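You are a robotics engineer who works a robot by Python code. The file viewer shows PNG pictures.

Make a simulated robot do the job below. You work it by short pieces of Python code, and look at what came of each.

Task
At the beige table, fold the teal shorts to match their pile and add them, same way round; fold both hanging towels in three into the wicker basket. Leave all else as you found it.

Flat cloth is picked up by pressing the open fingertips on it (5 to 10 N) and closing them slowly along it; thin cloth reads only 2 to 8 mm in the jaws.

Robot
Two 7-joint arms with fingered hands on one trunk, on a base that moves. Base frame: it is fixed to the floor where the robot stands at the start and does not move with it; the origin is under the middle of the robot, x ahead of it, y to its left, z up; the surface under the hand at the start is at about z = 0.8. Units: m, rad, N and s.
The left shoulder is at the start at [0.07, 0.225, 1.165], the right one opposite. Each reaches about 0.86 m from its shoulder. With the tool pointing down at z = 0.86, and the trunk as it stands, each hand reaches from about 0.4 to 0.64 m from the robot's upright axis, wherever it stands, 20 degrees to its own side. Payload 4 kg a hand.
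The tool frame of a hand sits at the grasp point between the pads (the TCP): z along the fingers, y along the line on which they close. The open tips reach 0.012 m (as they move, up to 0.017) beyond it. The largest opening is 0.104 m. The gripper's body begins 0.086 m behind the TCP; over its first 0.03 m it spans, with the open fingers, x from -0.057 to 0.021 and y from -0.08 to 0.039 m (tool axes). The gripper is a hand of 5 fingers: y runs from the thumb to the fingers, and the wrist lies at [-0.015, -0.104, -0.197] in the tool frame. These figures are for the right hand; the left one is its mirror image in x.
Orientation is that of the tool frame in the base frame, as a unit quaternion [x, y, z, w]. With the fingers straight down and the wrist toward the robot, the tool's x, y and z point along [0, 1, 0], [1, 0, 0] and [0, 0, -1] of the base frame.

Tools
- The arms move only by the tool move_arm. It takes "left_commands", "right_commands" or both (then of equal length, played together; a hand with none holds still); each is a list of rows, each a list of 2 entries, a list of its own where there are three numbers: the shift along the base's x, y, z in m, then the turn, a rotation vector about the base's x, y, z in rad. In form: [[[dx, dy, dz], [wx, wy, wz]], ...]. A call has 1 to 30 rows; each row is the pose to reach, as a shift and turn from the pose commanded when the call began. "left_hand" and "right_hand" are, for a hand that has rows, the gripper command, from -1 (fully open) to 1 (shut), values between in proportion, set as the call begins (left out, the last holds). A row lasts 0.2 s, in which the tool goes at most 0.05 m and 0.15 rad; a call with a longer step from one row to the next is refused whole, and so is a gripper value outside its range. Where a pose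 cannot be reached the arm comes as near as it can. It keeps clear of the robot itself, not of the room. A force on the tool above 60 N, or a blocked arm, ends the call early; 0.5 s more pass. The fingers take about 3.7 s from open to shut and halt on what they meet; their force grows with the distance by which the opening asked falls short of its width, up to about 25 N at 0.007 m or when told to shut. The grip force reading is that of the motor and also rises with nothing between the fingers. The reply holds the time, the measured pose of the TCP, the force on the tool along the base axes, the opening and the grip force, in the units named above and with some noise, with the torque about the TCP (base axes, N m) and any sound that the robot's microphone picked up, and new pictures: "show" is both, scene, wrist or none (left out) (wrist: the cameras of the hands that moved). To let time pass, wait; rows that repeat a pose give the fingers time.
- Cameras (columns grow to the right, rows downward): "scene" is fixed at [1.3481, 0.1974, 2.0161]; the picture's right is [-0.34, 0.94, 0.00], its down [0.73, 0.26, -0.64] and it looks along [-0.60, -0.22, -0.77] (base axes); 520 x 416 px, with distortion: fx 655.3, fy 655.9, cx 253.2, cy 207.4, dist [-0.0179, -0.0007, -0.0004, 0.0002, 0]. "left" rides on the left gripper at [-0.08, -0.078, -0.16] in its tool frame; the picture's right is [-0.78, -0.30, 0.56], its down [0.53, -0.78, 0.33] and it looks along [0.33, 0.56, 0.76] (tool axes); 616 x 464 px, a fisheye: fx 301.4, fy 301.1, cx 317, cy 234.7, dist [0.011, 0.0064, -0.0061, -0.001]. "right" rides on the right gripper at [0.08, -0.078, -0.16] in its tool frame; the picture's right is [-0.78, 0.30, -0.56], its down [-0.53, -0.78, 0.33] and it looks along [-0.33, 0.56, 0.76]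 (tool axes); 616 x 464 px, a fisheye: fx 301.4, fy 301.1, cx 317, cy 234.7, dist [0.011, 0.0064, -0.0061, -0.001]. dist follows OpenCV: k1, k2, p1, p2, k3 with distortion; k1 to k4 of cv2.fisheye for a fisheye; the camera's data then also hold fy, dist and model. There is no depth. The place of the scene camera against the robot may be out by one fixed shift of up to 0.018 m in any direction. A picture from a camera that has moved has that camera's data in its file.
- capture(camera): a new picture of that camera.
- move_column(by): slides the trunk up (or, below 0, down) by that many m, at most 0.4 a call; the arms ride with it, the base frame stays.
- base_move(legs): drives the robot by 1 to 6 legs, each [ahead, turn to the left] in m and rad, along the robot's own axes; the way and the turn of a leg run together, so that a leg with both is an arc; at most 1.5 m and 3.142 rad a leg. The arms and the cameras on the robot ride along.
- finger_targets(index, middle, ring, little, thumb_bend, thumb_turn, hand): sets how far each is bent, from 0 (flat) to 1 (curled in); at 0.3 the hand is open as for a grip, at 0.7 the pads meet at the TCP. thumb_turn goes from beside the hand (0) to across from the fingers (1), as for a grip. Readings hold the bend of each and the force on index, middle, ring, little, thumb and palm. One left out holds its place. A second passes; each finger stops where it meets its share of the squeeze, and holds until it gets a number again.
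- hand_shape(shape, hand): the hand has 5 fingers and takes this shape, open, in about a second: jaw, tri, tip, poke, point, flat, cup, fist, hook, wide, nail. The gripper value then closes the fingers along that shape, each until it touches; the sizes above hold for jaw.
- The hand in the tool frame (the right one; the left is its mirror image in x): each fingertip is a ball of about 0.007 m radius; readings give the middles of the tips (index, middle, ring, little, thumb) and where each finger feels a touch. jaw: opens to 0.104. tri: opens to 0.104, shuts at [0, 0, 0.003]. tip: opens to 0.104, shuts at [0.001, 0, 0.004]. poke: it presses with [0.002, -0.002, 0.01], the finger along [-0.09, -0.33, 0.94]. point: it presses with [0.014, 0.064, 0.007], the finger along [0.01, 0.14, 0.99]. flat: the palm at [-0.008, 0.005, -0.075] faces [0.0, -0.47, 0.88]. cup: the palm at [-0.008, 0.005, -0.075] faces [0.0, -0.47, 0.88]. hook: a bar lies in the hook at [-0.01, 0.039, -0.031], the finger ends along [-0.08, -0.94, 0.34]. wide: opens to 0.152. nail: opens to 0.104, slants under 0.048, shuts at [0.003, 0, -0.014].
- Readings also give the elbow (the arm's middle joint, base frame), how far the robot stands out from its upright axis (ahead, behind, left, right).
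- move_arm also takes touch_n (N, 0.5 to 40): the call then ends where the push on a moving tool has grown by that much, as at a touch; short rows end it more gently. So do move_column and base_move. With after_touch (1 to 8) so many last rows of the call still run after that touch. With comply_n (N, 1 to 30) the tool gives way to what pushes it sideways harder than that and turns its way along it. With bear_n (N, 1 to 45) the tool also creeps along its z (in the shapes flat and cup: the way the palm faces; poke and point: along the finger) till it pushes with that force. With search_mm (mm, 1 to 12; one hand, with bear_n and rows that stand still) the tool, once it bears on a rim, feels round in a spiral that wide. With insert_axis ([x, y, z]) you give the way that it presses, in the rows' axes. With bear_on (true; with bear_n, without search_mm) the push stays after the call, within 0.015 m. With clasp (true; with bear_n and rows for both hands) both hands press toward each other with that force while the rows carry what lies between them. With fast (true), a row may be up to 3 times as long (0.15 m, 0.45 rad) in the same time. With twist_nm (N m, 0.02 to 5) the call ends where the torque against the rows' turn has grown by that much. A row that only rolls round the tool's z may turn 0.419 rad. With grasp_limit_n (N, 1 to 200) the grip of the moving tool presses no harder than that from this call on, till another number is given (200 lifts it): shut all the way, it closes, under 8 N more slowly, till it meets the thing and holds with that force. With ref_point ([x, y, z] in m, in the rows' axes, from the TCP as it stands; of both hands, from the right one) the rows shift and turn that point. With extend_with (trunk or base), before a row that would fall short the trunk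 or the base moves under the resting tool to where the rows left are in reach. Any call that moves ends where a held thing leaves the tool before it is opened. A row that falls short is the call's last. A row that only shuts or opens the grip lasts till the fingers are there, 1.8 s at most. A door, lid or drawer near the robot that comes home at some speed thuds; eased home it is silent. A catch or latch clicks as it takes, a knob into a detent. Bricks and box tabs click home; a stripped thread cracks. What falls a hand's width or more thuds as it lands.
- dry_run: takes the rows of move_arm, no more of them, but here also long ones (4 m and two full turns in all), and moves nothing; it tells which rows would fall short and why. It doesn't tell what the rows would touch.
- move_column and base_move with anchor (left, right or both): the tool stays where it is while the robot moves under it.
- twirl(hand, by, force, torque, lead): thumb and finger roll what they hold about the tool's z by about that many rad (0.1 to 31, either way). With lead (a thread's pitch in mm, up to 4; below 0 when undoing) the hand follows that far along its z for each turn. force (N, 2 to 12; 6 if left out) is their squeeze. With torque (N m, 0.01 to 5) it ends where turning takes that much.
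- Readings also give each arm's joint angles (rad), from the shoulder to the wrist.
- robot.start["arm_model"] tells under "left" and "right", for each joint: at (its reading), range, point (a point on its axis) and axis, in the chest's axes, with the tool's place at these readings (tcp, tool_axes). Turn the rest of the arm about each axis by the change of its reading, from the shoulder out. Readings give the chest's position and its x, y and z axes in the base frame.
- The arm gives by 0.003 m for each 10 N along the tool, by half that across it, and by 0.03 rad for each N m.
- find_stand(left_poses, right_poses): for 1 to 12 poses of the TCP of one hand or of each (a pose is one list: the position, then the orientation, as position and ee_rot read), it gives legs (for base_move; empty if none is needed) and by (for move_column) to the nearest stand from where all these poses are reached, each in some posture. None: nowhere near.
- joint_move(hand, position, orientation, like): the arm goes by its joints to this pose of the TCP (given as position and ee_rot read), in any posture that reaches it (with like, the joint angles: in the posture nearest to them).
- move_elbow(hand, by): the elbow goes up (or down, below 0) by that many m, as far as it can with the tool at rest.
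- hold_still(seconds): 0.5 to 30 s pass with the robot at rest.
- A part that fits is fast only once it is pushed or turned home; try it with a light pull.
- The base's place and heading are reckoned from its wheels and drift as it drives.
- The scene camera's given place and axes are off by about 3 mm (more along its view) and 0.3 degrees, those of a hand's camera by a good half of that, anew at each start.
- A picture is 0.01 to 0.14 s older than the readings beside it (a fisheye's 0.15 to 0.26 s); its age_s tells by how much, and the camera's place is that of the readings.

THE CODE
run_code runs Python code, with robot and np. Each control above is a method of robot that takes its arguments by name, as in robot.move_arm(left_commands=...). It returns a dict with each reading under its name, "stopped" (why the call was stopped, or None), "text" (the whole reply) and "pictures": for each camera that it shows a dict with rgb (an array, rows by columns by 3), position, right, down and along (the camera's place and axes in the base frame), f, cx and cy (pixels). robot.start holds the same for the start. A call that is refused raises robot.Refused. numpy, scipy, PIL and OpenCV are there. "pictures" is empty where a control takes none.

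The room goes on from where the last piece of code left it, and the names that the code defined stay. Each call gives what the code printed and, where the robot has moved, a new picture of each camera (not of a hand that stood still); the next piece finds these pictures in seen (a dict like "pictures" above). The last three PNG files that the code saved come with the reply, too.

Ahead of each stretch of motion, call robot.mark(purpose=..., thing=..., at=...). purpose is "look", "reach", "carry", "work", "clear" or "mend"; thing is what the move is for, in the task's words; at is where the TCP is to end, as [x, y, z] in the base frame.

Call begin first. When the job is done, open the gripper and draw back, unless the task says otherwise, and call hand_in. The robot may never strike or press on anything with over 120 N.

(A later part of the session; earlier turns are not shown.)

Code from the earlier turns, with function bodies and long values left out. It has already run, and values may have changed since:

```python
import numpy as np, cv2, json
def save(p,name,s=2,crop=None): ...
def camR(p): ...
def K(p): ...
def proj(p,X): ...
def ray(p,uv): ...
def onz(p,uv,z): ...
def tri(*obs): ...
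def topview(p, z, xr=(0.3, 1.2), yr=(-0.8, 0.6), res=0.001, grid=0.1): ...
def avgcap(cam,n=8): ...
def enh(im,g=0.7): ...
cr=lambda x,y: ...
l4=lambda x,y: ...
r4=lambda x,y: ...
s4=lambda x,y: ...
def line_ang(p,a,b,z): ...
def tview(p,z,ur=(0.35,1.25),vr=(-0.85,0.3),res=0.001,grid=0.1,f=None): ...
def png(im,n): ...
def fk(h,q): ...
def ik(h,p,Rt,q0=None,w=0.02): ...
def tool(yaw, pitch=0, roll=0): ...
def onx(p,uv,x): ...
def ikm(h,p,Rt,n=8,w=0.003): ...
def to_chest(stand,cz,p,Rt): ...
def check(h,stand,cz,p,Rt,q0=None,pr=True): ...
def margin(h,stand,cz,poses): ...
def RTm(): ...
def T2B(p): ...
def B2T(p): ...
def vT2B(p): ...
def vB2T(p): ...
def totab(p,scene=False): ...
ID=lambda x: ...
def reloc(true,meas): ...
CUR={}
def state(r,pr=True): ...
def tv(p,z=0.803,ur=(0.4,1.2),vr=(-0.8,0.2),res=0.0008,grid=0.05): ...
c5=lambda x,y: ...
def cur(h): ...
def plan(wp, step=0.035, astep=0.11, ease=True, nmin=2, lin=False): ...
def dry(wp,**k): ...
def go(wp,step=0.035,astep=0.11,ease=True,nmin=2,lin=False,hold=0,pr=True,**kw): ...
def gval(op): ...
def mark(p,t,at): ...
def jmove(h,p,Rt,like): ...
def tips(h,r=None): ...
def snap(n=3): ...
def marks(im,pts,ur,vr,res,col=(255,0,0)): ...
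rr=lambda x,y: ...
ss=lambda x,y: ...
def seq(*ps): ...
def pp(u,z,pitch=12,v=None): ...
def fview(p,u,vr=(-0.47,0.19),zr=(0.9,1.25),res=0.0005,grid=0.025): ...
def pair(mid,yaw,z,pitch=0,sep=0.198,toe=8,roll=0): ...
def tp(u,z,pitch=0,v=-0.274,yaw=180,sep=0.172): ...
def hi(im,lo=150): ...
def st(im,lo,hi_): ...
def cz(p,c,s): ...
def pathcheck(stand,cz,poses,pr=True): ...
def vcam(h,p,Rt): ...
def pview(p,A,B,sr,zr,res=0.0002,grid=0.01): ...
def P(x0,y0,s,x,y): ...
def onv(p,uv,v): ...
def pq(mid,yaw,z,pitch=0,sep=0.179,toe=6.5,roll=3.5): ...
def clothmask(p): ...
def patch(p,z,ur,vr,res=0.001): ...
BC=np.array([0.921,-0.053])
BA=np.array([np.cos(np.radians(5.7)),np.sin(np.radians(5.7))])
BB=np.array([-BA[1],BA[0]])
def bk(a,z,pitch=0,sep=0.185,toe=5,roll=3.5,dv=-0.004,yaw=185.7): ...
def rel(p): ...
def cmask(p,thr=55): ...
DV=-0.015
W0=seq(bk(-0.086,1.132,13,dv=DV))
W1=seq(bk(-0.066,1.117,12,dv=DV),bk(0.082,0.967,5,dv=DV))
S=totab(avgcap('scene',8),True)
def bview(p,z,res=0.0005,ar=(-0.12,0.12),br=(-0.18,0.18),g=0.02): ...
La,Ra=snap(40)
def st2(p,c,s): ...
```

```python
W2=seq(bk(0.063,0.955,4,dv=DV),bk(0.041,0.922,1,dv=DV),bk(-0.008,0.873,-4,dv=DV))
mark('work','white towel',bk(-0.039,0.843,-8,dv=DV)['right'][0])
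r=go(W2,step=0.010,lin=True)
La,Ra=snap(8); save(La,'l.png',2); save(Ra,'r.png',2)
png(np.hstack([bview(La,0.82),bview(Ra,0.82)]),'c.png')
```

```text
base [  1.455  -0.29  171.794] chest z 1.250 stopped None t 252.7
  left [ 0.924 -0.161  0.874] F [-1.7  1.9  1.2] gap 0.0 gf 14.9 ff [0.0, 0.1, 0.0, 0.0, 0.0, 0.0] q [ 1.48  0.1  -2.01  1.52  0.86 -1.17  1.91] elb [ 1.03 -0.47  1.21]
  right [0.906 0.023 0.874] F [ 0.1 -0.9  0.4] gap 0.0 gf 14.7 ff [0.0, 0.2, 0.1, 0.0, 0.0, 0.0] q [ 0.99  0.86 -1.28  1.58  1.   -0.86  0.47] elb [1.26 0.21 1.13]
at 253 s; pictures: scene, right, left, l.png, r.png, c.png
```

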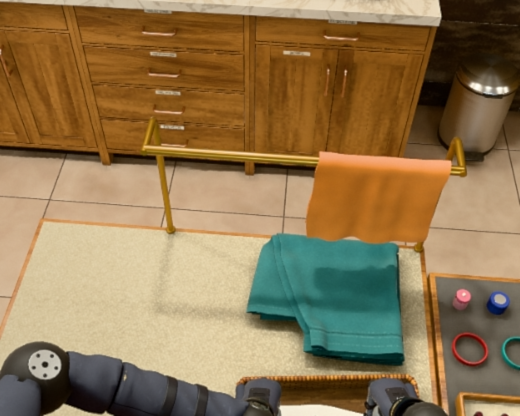

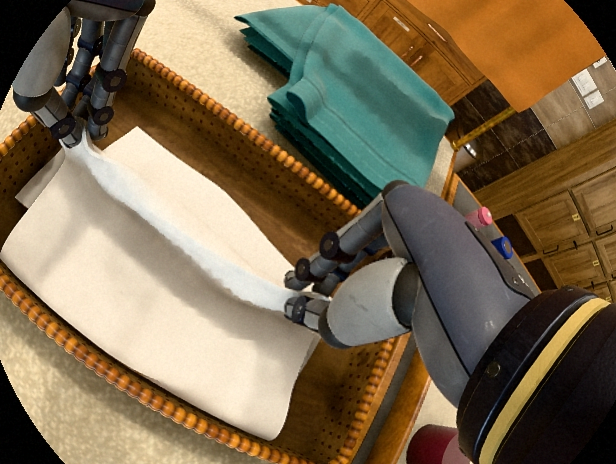

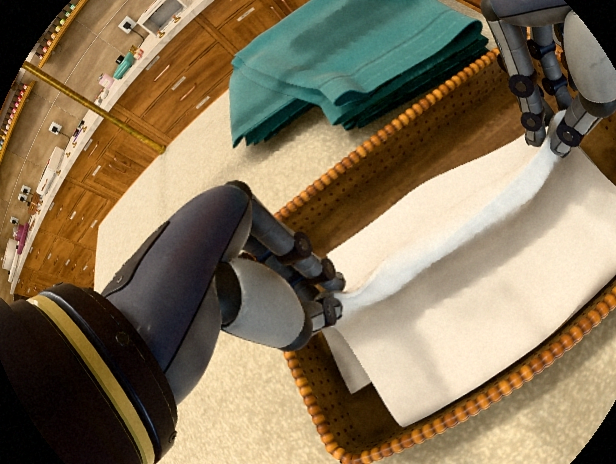

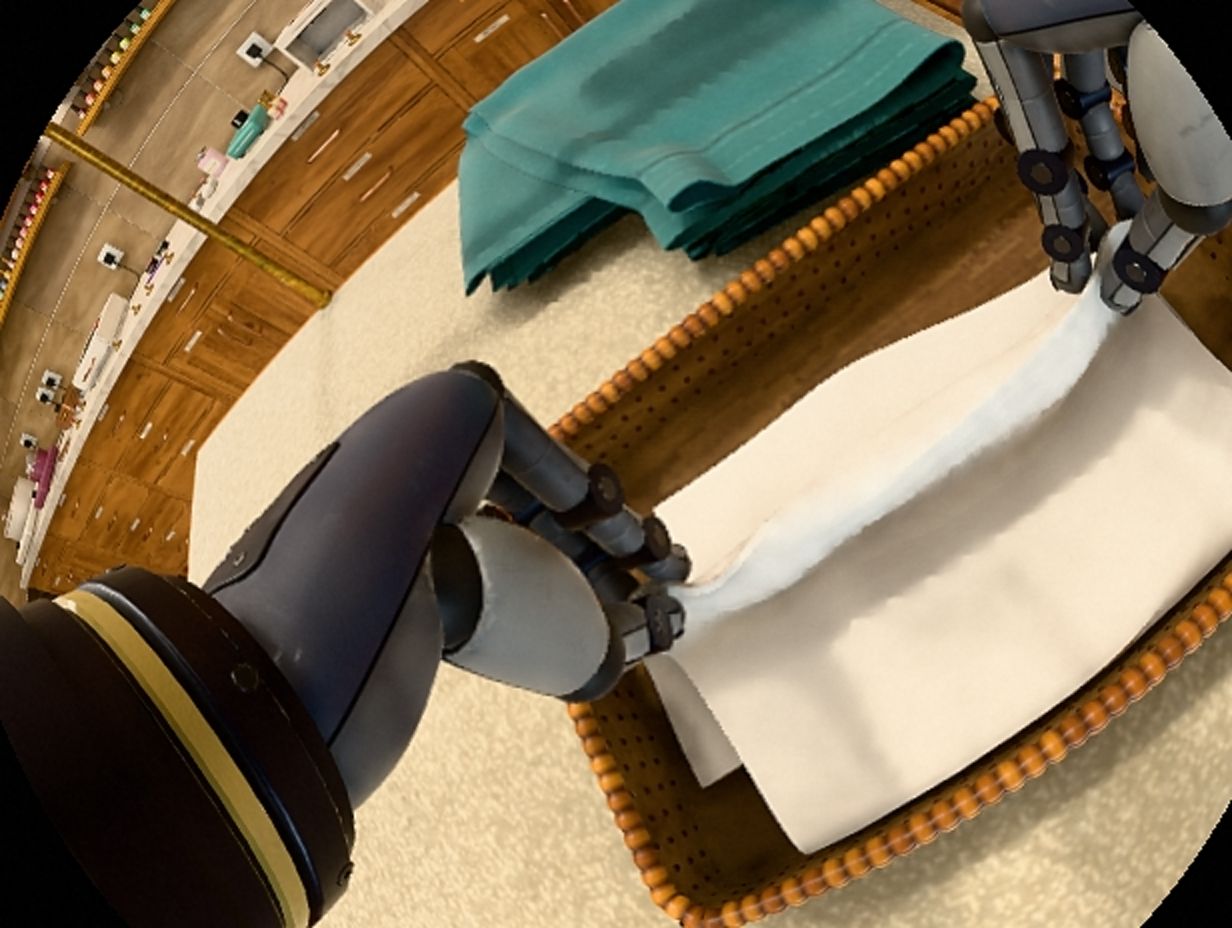

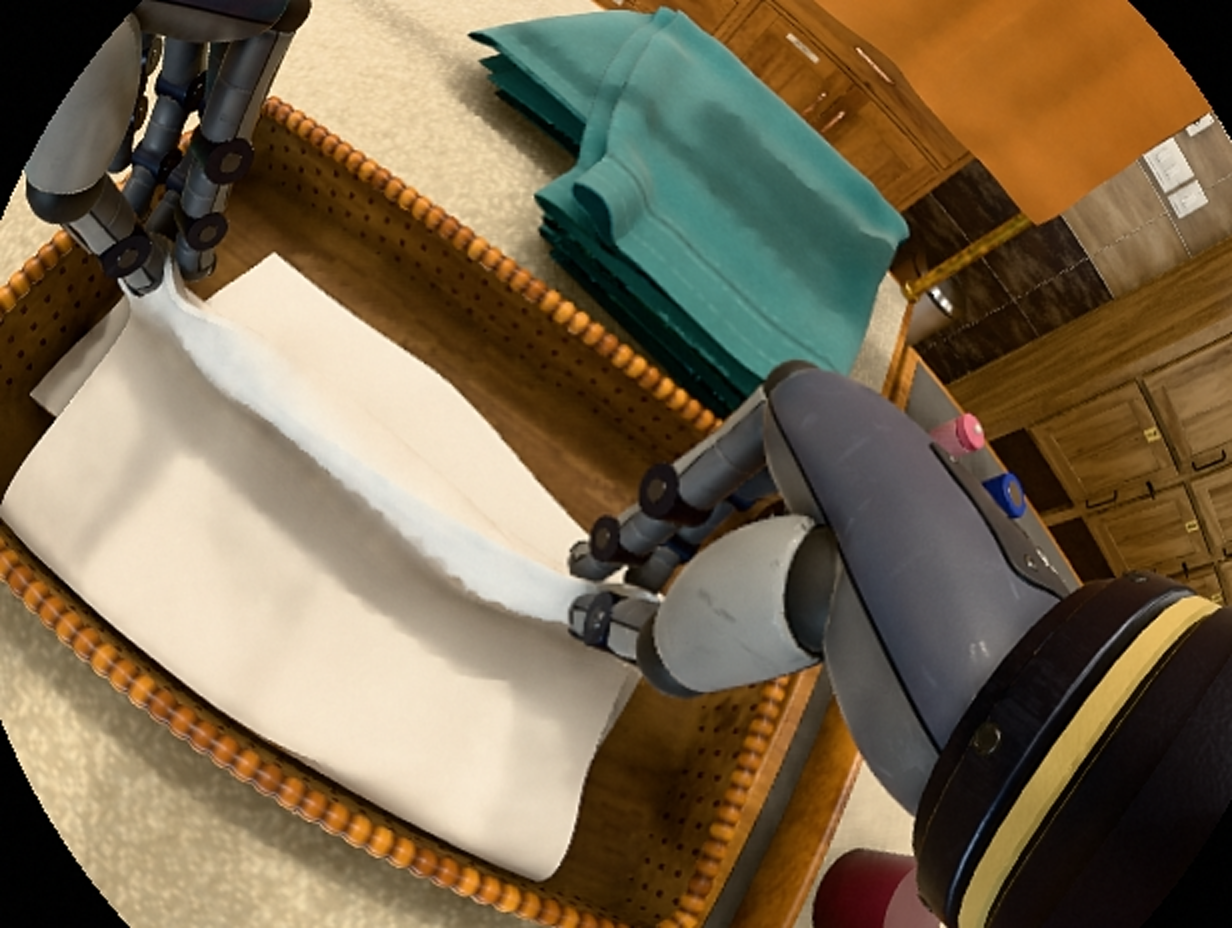

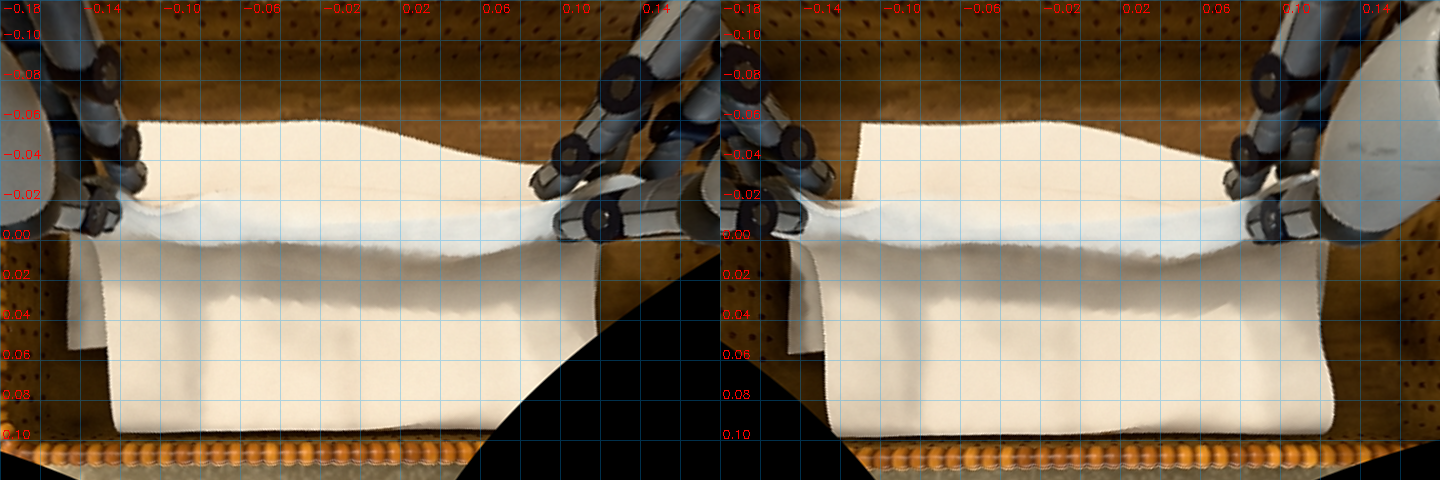

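```python
r=go(seq(bk(-0.039,0.841,-8,dv=DV)),step=0.009,lin=True)
La,Ra=snap(4); png(np.hstack([bview(La,0.82),bview(Ra,0.82)]),'a.png')
for h in('left','right'): print([rel(t).tolist() for t in tips(h)])
```

```text
base [  1.455  -0.29  171.794] chest z 1.250 stopped None t 254.5
  left [ 0.894 -0.163  0.841] F [0.3 1.5 0.2] gap 0.0 gf 15.2 ff [0.0, 0.1, 0.1, 0.0, 0.0, 0.0] q [ 1.41  0.08 -2.    1.3   0.95 -1.05  1.72] elb [ 1.03 -0.46  1.19]
  right [0.874 0.02  0.841] F [ 1.3 -0.3  1.5] gap 0.0 gf 15.1 ff [0.0, 0.1, 0.0, 0.1, 0.0, 0.0] q [ 1.02  0.7  -1.29  1.31  1.09 -0.88  0.32] elb [1.22 0.17 1.12]
[[-0.037, -0.099, 0.837], [-0.04, -0.118, 0.836], [-0.04, -0.135, 0.839], [-0.045, -0.15, 0.85], [-0.025, -0.11, 0.84]]
[[-0.038, 0.066, 0.839], [-0.047, 0.087, 0.835], [-0.042, 0.105, 0.839], [-0.046, 0.121, 0.85], [-0.024, 0.075, 0.84]]
at 254 s; pictures: scene, right, left, a.png
```

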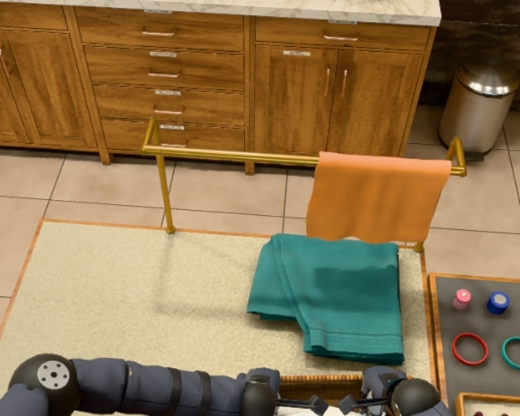

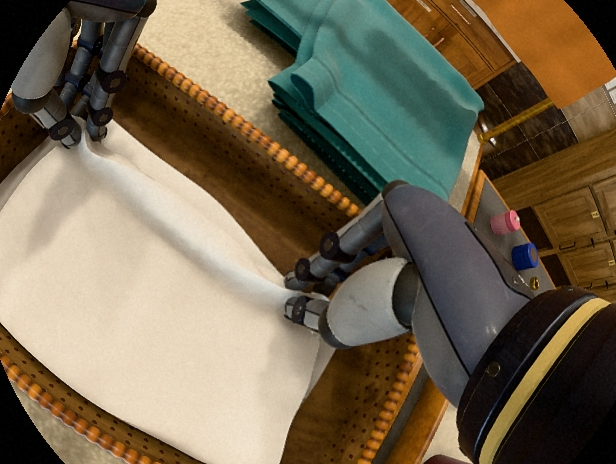

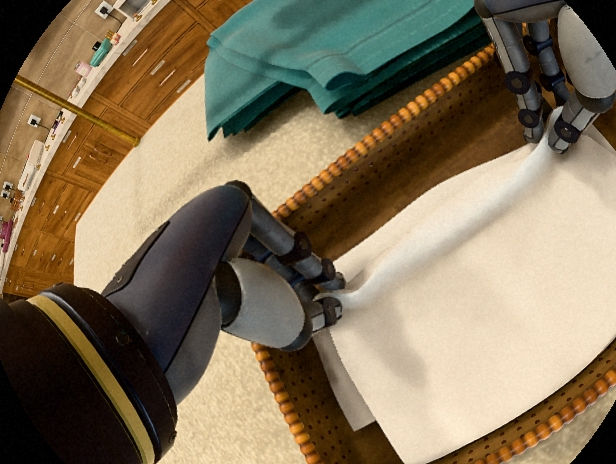

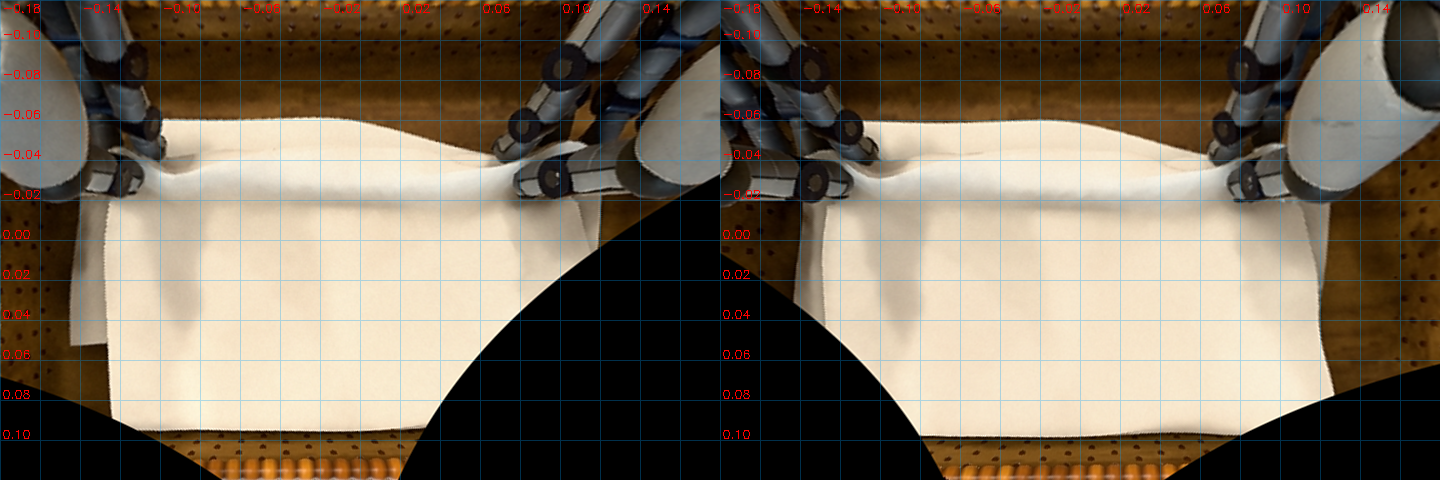

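```python
r=go(seq(bk(-0.049,0.835,-9,dv=DV)),step=0.006,pr=False)
mark('clear','white towel',bk(0.0,0.98,5,dv=0)['right'][0])
r=go(seq(bk(-0.049,0.837,-9,dv=DV)),step=0.001,hold=2,left_hand=gval(0.026),right_hand=gval(0.026))
r=go(seq(bk(-0.055,0.853,-9,dv=DV),bk(-0.062,0.88,-7,dv=DV),bk(-0.02,0.98,2,dv=-0.005)),step=0.016)
La,Ra=snap(8); save(La,'l.png',2); save(Ra,'r.png',2); png(np.hstack([bview(La,0.82),bview(Ra,0.82)]),'a.png')
```

```text
base [  1.455  -0.29  171.794] chest z 1.250 stopped None t 256.8
  left [ 0.883 -0.166  0.837] F [-2.1  1.2 -0.5] gap 0.0286 gf 0.0 ff [0.1, 0.0, 0.0, 0.1, 0.1, 0.0] q [ 1.4   0.08 -1.98  1.24  0.98 -1.03  1.67] elb [ 1.03 -0.46  1.18]
  right [0.864 0.019 0.836] F [ 1.  -0.2  0.7] gap 0.0275 gf 0.1 ff [0.0, 0.0, 0.0, 0.1, 0.0, 0.1] q [ 1.03  0.65 -1.29  1.25  1.1  -0.89  0.3 ] elb [1.21 0.17 1.11]
base [  1.455  -0.29  171.794] chest z 1.246 stopped None t 259.8
  left [ 0.911 -0.151  0.98 ] F [-1.9  2.1 -0.2] gap 0.0262 gf 0.1 ff [0.0, 0.0, 0.0, 0.0, 0.0, 0.1] q [ 1.69  0.11 -1.93  1.63  0.96 -1.29  1.88] elb [ 1.03 -0.47  1.28]
  right [0.892 0.032 0.979] F [ 0.6  0.1 -0.2] gap 0.0269 gf 0.0 ff [0.0, 0.0, 0.0, 0.0, 0.0, 0.0] q [ 1.13  0.94 -1.19  1.71  1.09 -0.98  0.46] elb [1.27 0.23 1.16]
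at 260 s; pictures: scene, right, left, l.png, r.png, a.png
```

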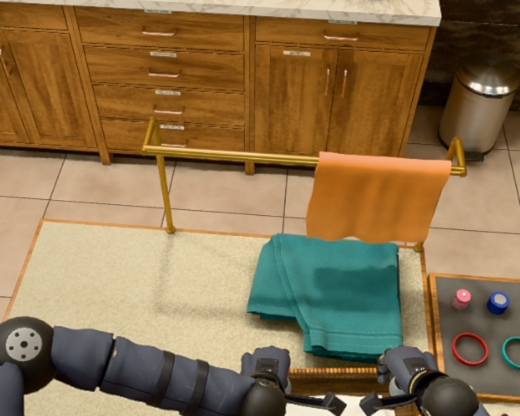

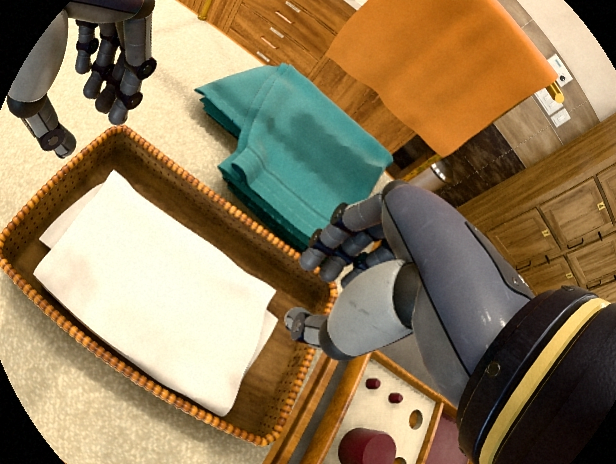

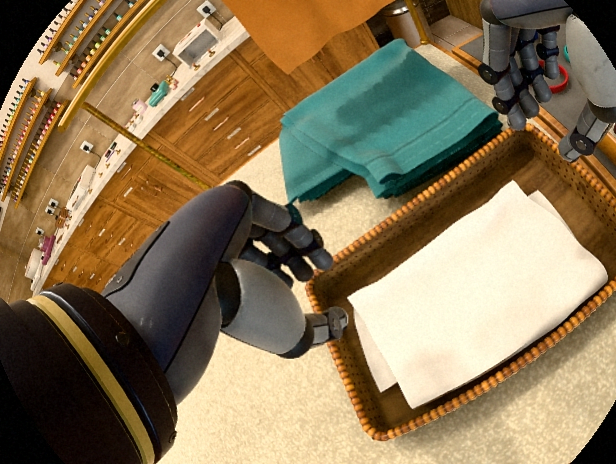

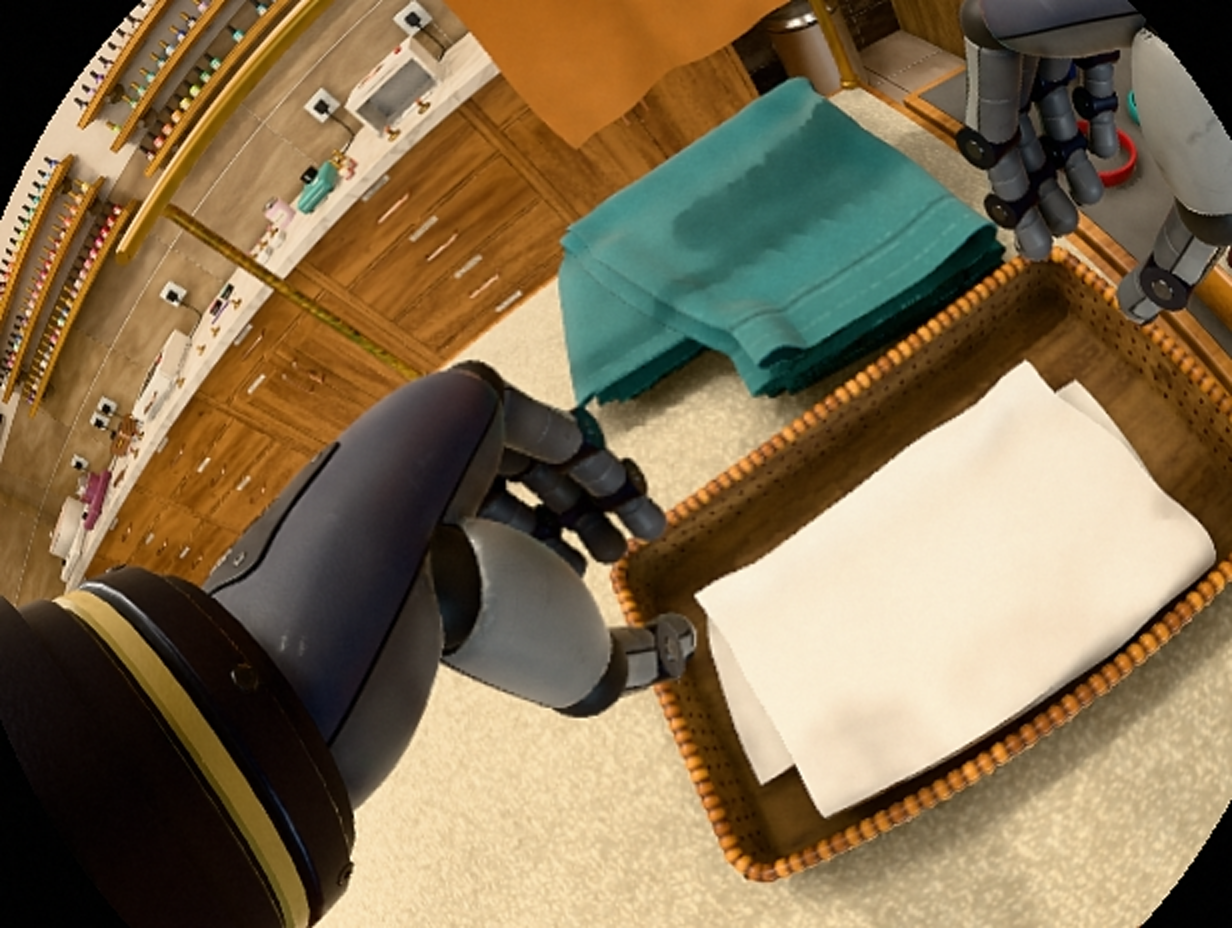

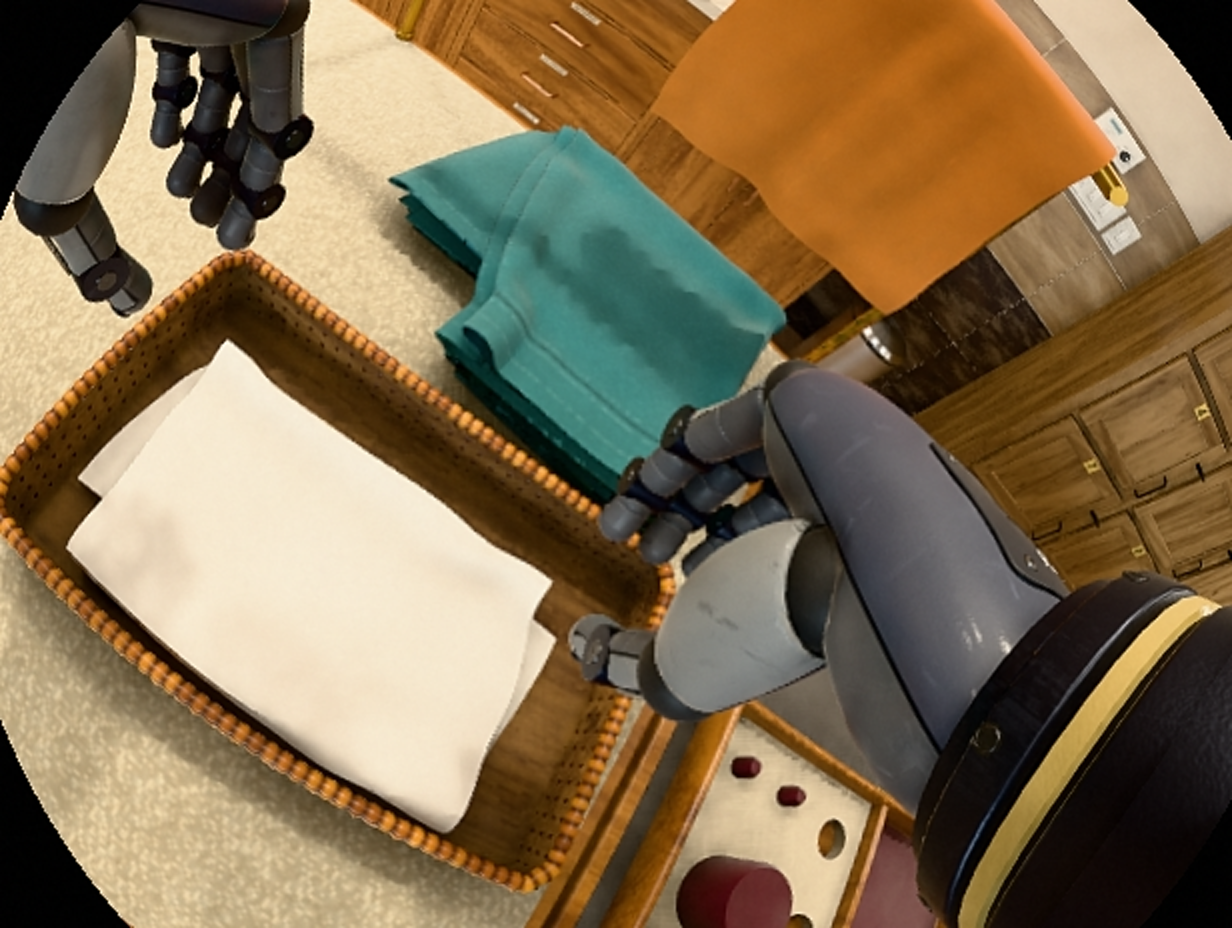

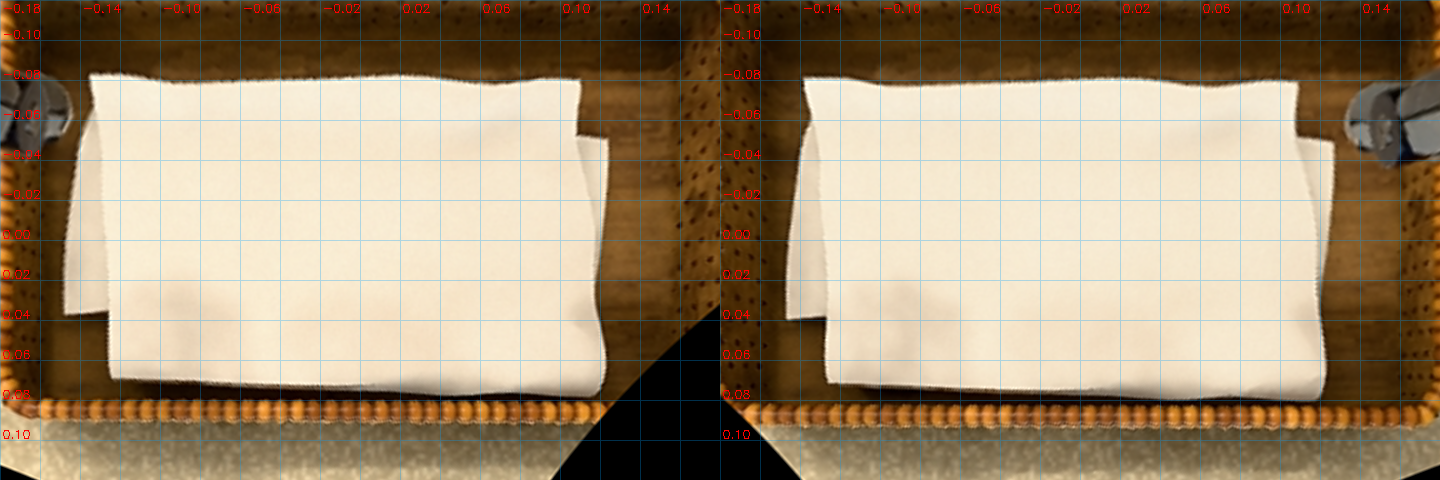

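```python
Lw,Rw=La,Ra
print('near-left',rel(tri((La,(412.5,408)),(Ra,(33.5,274)))[0]),'far-left',rel(tri((La,(347.5,297.5)),(Ra,(113.5,169.5)))[0]),'far-right',rel(tri((La,(513,180)),(Ra,(276,291)))[0]),'near-right',rel(tri((La,(607,277)),(Ra,(224,415)))[0]))
def fl(u,z,v=0.003,sep=0.16,toe=10,pitch=28): return pair((u,v),180,z,pitch,sep,toe,0)
def op(u,z,pitch=0,v=0.003,sep=0.176,toe=6,roll=5): return pair((u,v),180,z,pitch,sep,toe,roll)
for stand in[(1.212,-0.255,171.8),(1.212,-0.235,165)]:
    for czz in(1.25,1.32):
        print(stand,czz); pathcheck(stand,czz,[fl(0.548,1.122),op(0.554,1.215),op(0.554,1.171),op(0.60,1.34,20)])
```

```text
near-left [ 0.07  -0.122  0.827] far-left [-0.073 -0.129  0.837] far-right [-0.077  0.109  0.823] near-right [0.077 0.121 0.814]
(1.212, -0.255, 171.8) 1.25
left [ 0.55 -0.08  1.12] err 0.000 0.00 q [ 1.86  0.03 -1.97  1.4   0.71 -1.13  1.73] marg 0.43 j2 elbow [0.39 0.22 1.34]
left [ 0.55 -0.08  1.22] err 0.000 0.00 q [ 1.88 -0.03 -1.57  0.92  1.31 -1.34  1.06] marg 0.37 j2 elbow [0.38 0.19 1.35]
left [ 0.55 -0.08  1.17] err 0.000 0.00 q [ 1.82 -0.   -1.61  1.    1.27 -1.29  1.13] marg 0.40 j2 elbow [0.39 0.2  1.33]
left [ 0.6  -0.08  1.34] err 0.000 0.00 q [ 2.1   0.07 -1.55  1.27  1.13 -1.39  1.3 ] marg 0.47 j2 elbow [0.36 0.23 1.42]
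right [0.55 0.08 1.12] err 0.000 0.00 q [ 1.21  0.9  -1.06  1.61  0.93 -0.72  0.46] marg 0.90 j4 elbow [ 0.28 -0.47  1.18]
right [0.55 0.09 1.22] err 0.000 0.00 q [ 1.6   0.62 -1.04  1.1   1.28 -1.41  0.2 ] marg 0.59 j6 elbow [ 0.35 -0.4   1.27]
right [0.55 0.09 1.17] err 0.000 0.00 q [ 1.51  0.65 -1.05  1.17  1.27 -1.34  0.23] marg 0.66 j6 elbow [ 0.34 -0.41  1.24]
right [0.6  0.09 1.34] err 0.000 0.00 q [ 1.65  0.81 -0.9   1.46  1.26 -1.33  0.35] marg 0.67 j6 elbow [ 0.31 -0.45  1.28]
(1.212, -0.255, 171.8) 1.32
left [ 0.55 -0.08  1.12] err 0.000 0.00 q [ 1.74 -0.   -2.04  1.38  0.59 -1.12  1.84] marg 0.40 j2 elbow [0.4  0.21 1.37]
left [ 0.55 -0.08  1.22] err 0.000 0.00 q [ 1.78  0.01 -1.63  1.04  1.24 -1.26  1.17] marg 0.41 j2 elbow [0.39 0.21 1.39]
left [ 0.55 -0.08  1.17] err 0.000 0.00 q [ 1.72  0.02 -1.67  1.07  1.19 -1.21  1.22] marg 0.42 j2 elbow [0.4  0.21 1.37]
left [ 0.6  -0.08  1.34] err 0.000 0.00 q [ 2.    0.1  -1.61  1.42  1.03 -1.37  1.44] marg 0.51 j2 elbow [0.37 0.24 1.46]
right [0.55 0.08 1.12] err 0.000 0.00 q [ 1.07  0.89 -1.07  1.58  0.8  -0.6   0.51] marg 0.93 j4 elbow [ 0.27 -0.47  1.22]
right [0.55 0.09 1.22] err 0.000 0.00 q [ 1.45  0.66 -1.03  1.2   1.24 -1.31  0.23] marg 0.69 j6 elbow [ 0.34 -0.41  1.3 ]
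right [0.55 0.09 1.17] err 0.000 0.00 q [ 1.37  0.68 -1.04  1.23  1.22 -1.24  0.24] marg 0.77 j6 elbow [ 0.33 -0.42  1.28]
right [0.6  0.09 1.34] err 0.000 0.00 q [ 1.47  0.88 -0.88  1.6   1.21 -1.23  0.39] marg 0.78 j6 elbow [ 0.29 -0.47  1.31]
(1.212, -0.235, 165) 1.25
left [ 0.55 -0.08  1.12] err 0.000 0.00 q [ 1.89  0.25 -2.    1.6   0.67 -1.21  1.79] marg 0.57 j3 elbow [0.38 0.29 1.34]
left [ 0.55 -0.08  1.22] err 0.000 0.00 q [ 1.92  0.23 -1.63  1.19  1.33 -1.36  1.17] marg 0.63 j2 elbow [0.38 0.28 1.36]
left [ 0.55 -0.08  1.17] err 0.000 0.00 q [ 1.86  0.26 -1.67  1.25  1.27 -1.31  1.24] marg 0.66 j2 elbow [0.38 0.29 1.34]
left [ 0.6  -0.08  1.34] err 0.000 0.00 q [ 2.14  0.28 -1.6   1.47  1.15 -1.44  1.37] marg 0.57 j6 elbow [0.34 0.3  1.42]
right [0.55 0.08 1.12] err 0.000 0.00 q [ 1.26  0.68 -1.11  1.51  0.89 -0.74  0.45] marg 1.00 j4 elbow [ 0.33 -0.42  1.18]
right [0.55 0.09 1.22] err 0.000 0.00 q [ 1.62  0.39 -1.05  0.96  1.26 -1.39  0.17] marg 0.62 j6 elbow [ 0.38 -0.33  1.28]
right [0.55 0.09 1.17] err 0.000 0.00 q [ 1.54  0.42 -1.06  1.03  1.23 -1.33  0.2 ] marg 0.68 j6 elbow [ 0.38 -0.34  1.25]
right [0.6  0.09 1.34] err 0.000 0.00 q [ 1.66  0.59 -0.91  1.37  1.22 -1.31  0.35] marg 0.69 j6 elbow [ 0.35 -0.4   1.29]
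(1.212, -0.235, 165) 1.32
left [ 0.55 -0.08  1.12] err 0.000 0.00 q [ 1.77  0.22 -2.07  1.58  0.54 -1.2   1.9 ] marg 0.50 j3 elbow [0.39 0.28 1.38]
left [ 0.55 -0.08  1.22] err 0.000 0.00 q [ 1.83  0.26 -1.7   1.28  1.24 -1.28  1.27] marg 0.67 j2 elbow [0.38 0.29 1.4 ]
left [ 0.55 -0.08  1.17] err 0.000 0.00 q [ 1.77  0.27 -1.73  1.31  1.18 -1.23  1.33] marg 0.67 j2 elbow [0.39 0.29 1.38]
left [ 0.6  -0.08  1.34] err 0.000 0.00 q [ 2.05  0.32 -1.66  1.61  1.04 -1.41  1.51] marg 0.60 j6 elbow [0.35 0.31 1.46]
right [0.55 0.08 1.12] err 0.000 0.00 q [ 1.13  0.67 -1.11  1.49  0.77 -0.63  0.48] marg 1.03 j4 elbow [ 0.32 -0.42  1.21]
right [0.55 0.09 1.22] err 0.000 0.00 q [ 1.48  0.43 -1.05  1.07  1.2  -1.3   0.21] marg 0.71 j6 elbow [ 0.38 -0.35  1.3 ]
right [0.55 0.09 1.17] err 0.000 0.00 q [ 1.4   0.45 -1.06  1.1   1.18 -1.23  0.22] marg 0.78 j6 elbow [ 0.37 -0.35  1.28]
right [0.6  0.09 1.34] err 0.000 0.00 q [ 1.49  0.66 -0.91  1.51  1.15 -1.23  0.4 ] marg 0.78 j6 elbow [ 0.34 -0.41  1.31]
at 260 s; pictures: none, as the robot has not moved
```

```python
mark('reach','orange towel',fl(0.548,1.125)['right'][0])
W=seq(fl(0.7905,1.172,v=-0.032))
dry(W)
r=go(W,step=0.035)
try:
    r=robot.hand_shape(shape='flat',hand='both'); state(r,False)
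except Exception as e:
    print(e)
    r=robot.hand_shape(shape='flat',hand='left'); r=robot.hand_shape(shape='flat',hand='right'); state(r,False)
for h in('left','right'): print(CUR['r'][h+'_shape'],tips(h).round(3).tolist())
La,Ra=snap(6); save(La,'l.png',2); save(Ra,'r.png',2)
```

```text
8 rows: every row is in reach
base [  1.455  -0.29  171.794] chest z 1.245 stopped None t 261.9
  left [ 0.791 -0.112  1.172] F [-2.5 -1.6 -2.3] gap 0.0262 gf 0.0 ff [0.1, 0.0, 0.0, 0.0, 0.0, 0.0] q [ 1.92  0.07 -1.88  1.4   0.8  -1.16  1.61] elb [ 1.05 -0.45  1.35]
  right [0.791 0.048 1.173] F [-0.2  1.  -0.1] gap 0.0269 gf 0.0 ff [0.1, 0.0, 0.0, 0.0, 0.0, 0.0] q [ 1.32  0.88 -1.05  1.59  1.01 -0.82  0.42] elb [1.24 0.22 1.2 ]
no such shape or hand
flat [[0.72, -0.086, 1.238], [0.705, -0.107, 1.238], [0.71, -0.131, 1.239], [0.732, -0.156, 1.233], [0.771, -0.067, 1.24]]
flat [[0.722, 0.025, 1.236], [0.707, 0.044, 1.237], [0.715, 0.068, 1.23], [0.735, 0.092, 1.232], [0.774, -0.0, 1.238]]
at 264 s; pictures: scene, right, left, l.png, r.png
```

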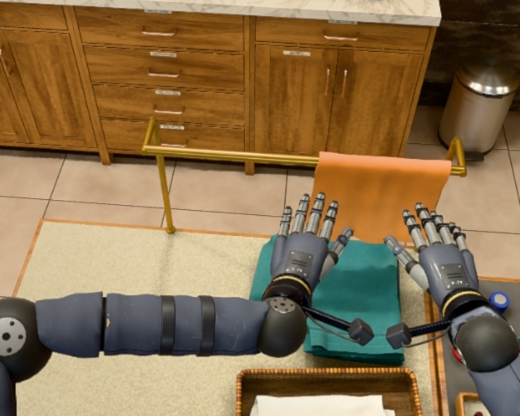

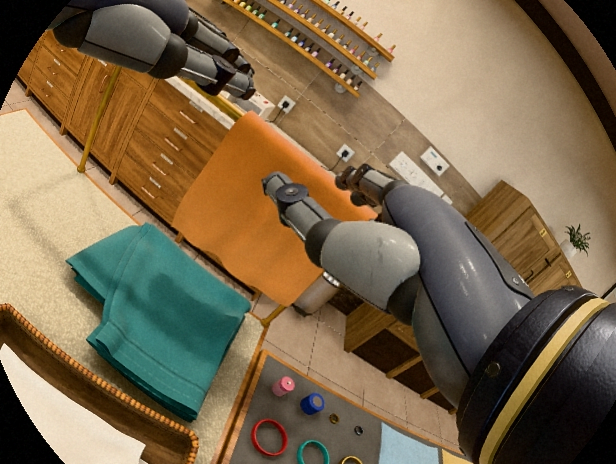

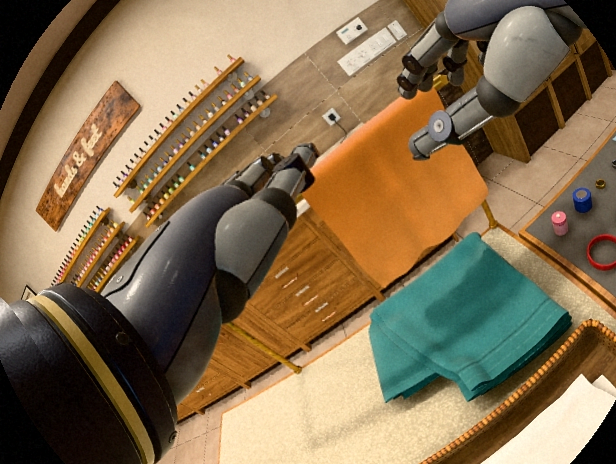

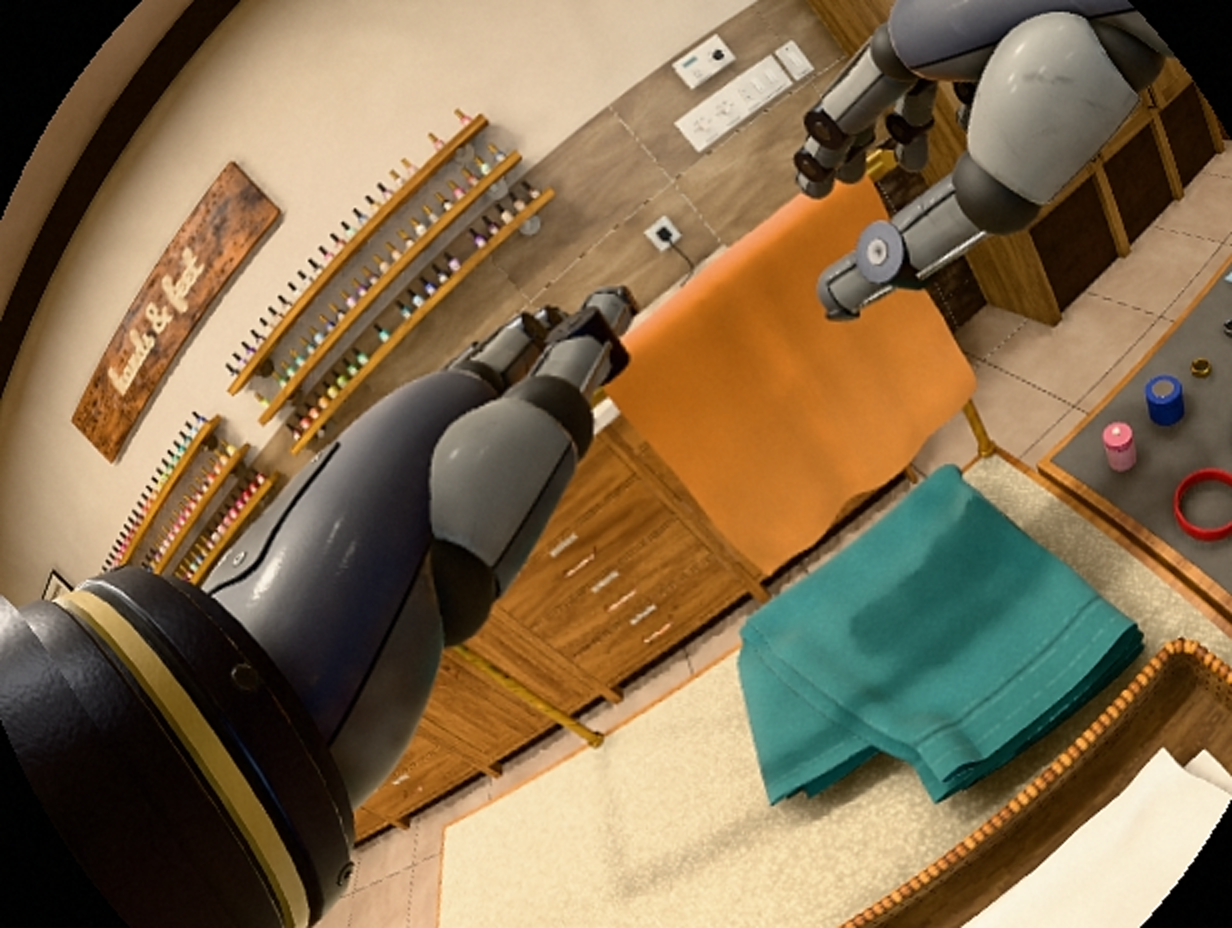

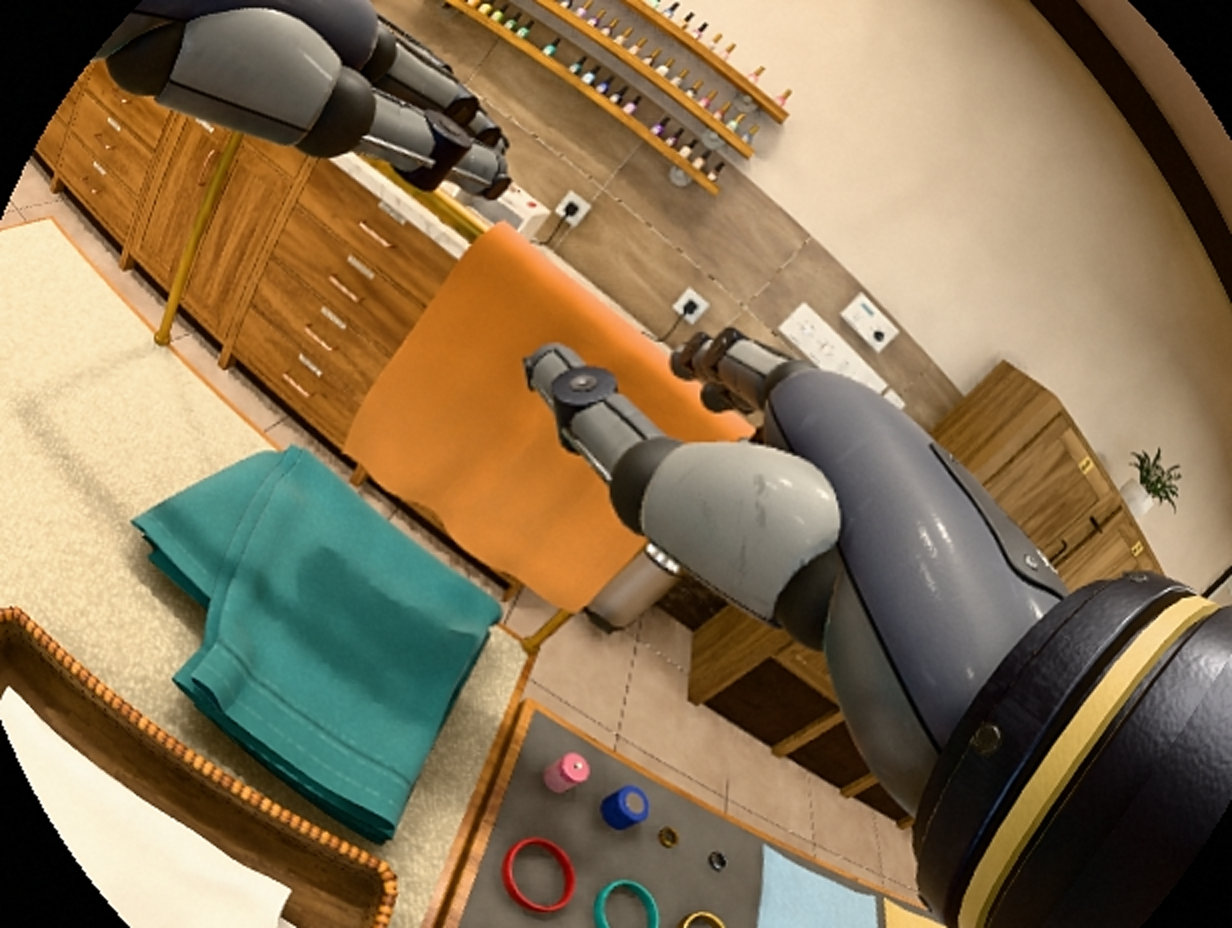

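```python
print('near-left',tri((La,(382.5,290.5)),(Ra,(172,224)))); print('top-left',tri((La,(304,185)),(Ra,(250,111.5))))
print('foot R',tri((La,(493,226)),(Ra,(264,323))),'foot L',tri((La,(298,370)),(Ra,(81,169))))
r=robot.base_move(legs=[[0.243,0.0]]); state(r)
r=robot.hold_still(seconds=0.5); state(r,False)
for h in('left','right'): print(tips(h).round(3).tolist())
La,Ra=snap(8); S=totab(avgcap('scene',6),True); save(La,'l.png',2); save(Ra,'r.png',2); save(S,'s.png',4,(260,110,500,280))
```

```text
near-left (array([ 0.538, -0.125,  0.927]), array([0.003, 0.003]))
top-left (array([ 0.611, -0.095,  1.187]), array([0.005, 0.005]))
foot R (array([0.448, 0.148, 0.786]), array([0.001, 0.001])) foot L (array([ 0.476, -0.415,  0.818]), array([0.001, 0.001]))
base [  1.219  -0.249 171.737] chest z 1.245 stopped None t 265.6
  left [ 0.554 -0.078  1.173] F [-1.8  0.1 -1.3] gap 0.0 gf 0.1 ff [0.0, 0.0, 0.0, 0.0, 0.0, 0.0] q [ 1.92  0.07 -1.88  1.4   0.8  -1.16  1.61] elb [ 0.81 -0.42  1.35]
  right [0.554 0.082 1.175] F [-0.2  2.1 -0.4] gap 0.0959 gf 0.1 ff [0.1, 0.1, 0.0, 0.0, 0.1, 0.0] q [ 1.32  0.88 -1.05  1.59  1.01 -0.82  0.42] elb [1.   0.25 1.2 ]
[[0.482, -0.052, 1.239], [0.467, -0.073, 1.238], [0.472, -0.097, 1.24], [0.495, -0.123, 1.236], [0.532, -0.032, 1.241]]
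[[0.484, 0.057, 1.24], [0.468, 0.079, 1.24], [0.474, 0.101, 1.24], [0.493, 0.128, 1.24], [0.533, 0.038, 1.241]]
at 266 s; pictures: scene, right, left, l.png, r.png, s.png
```

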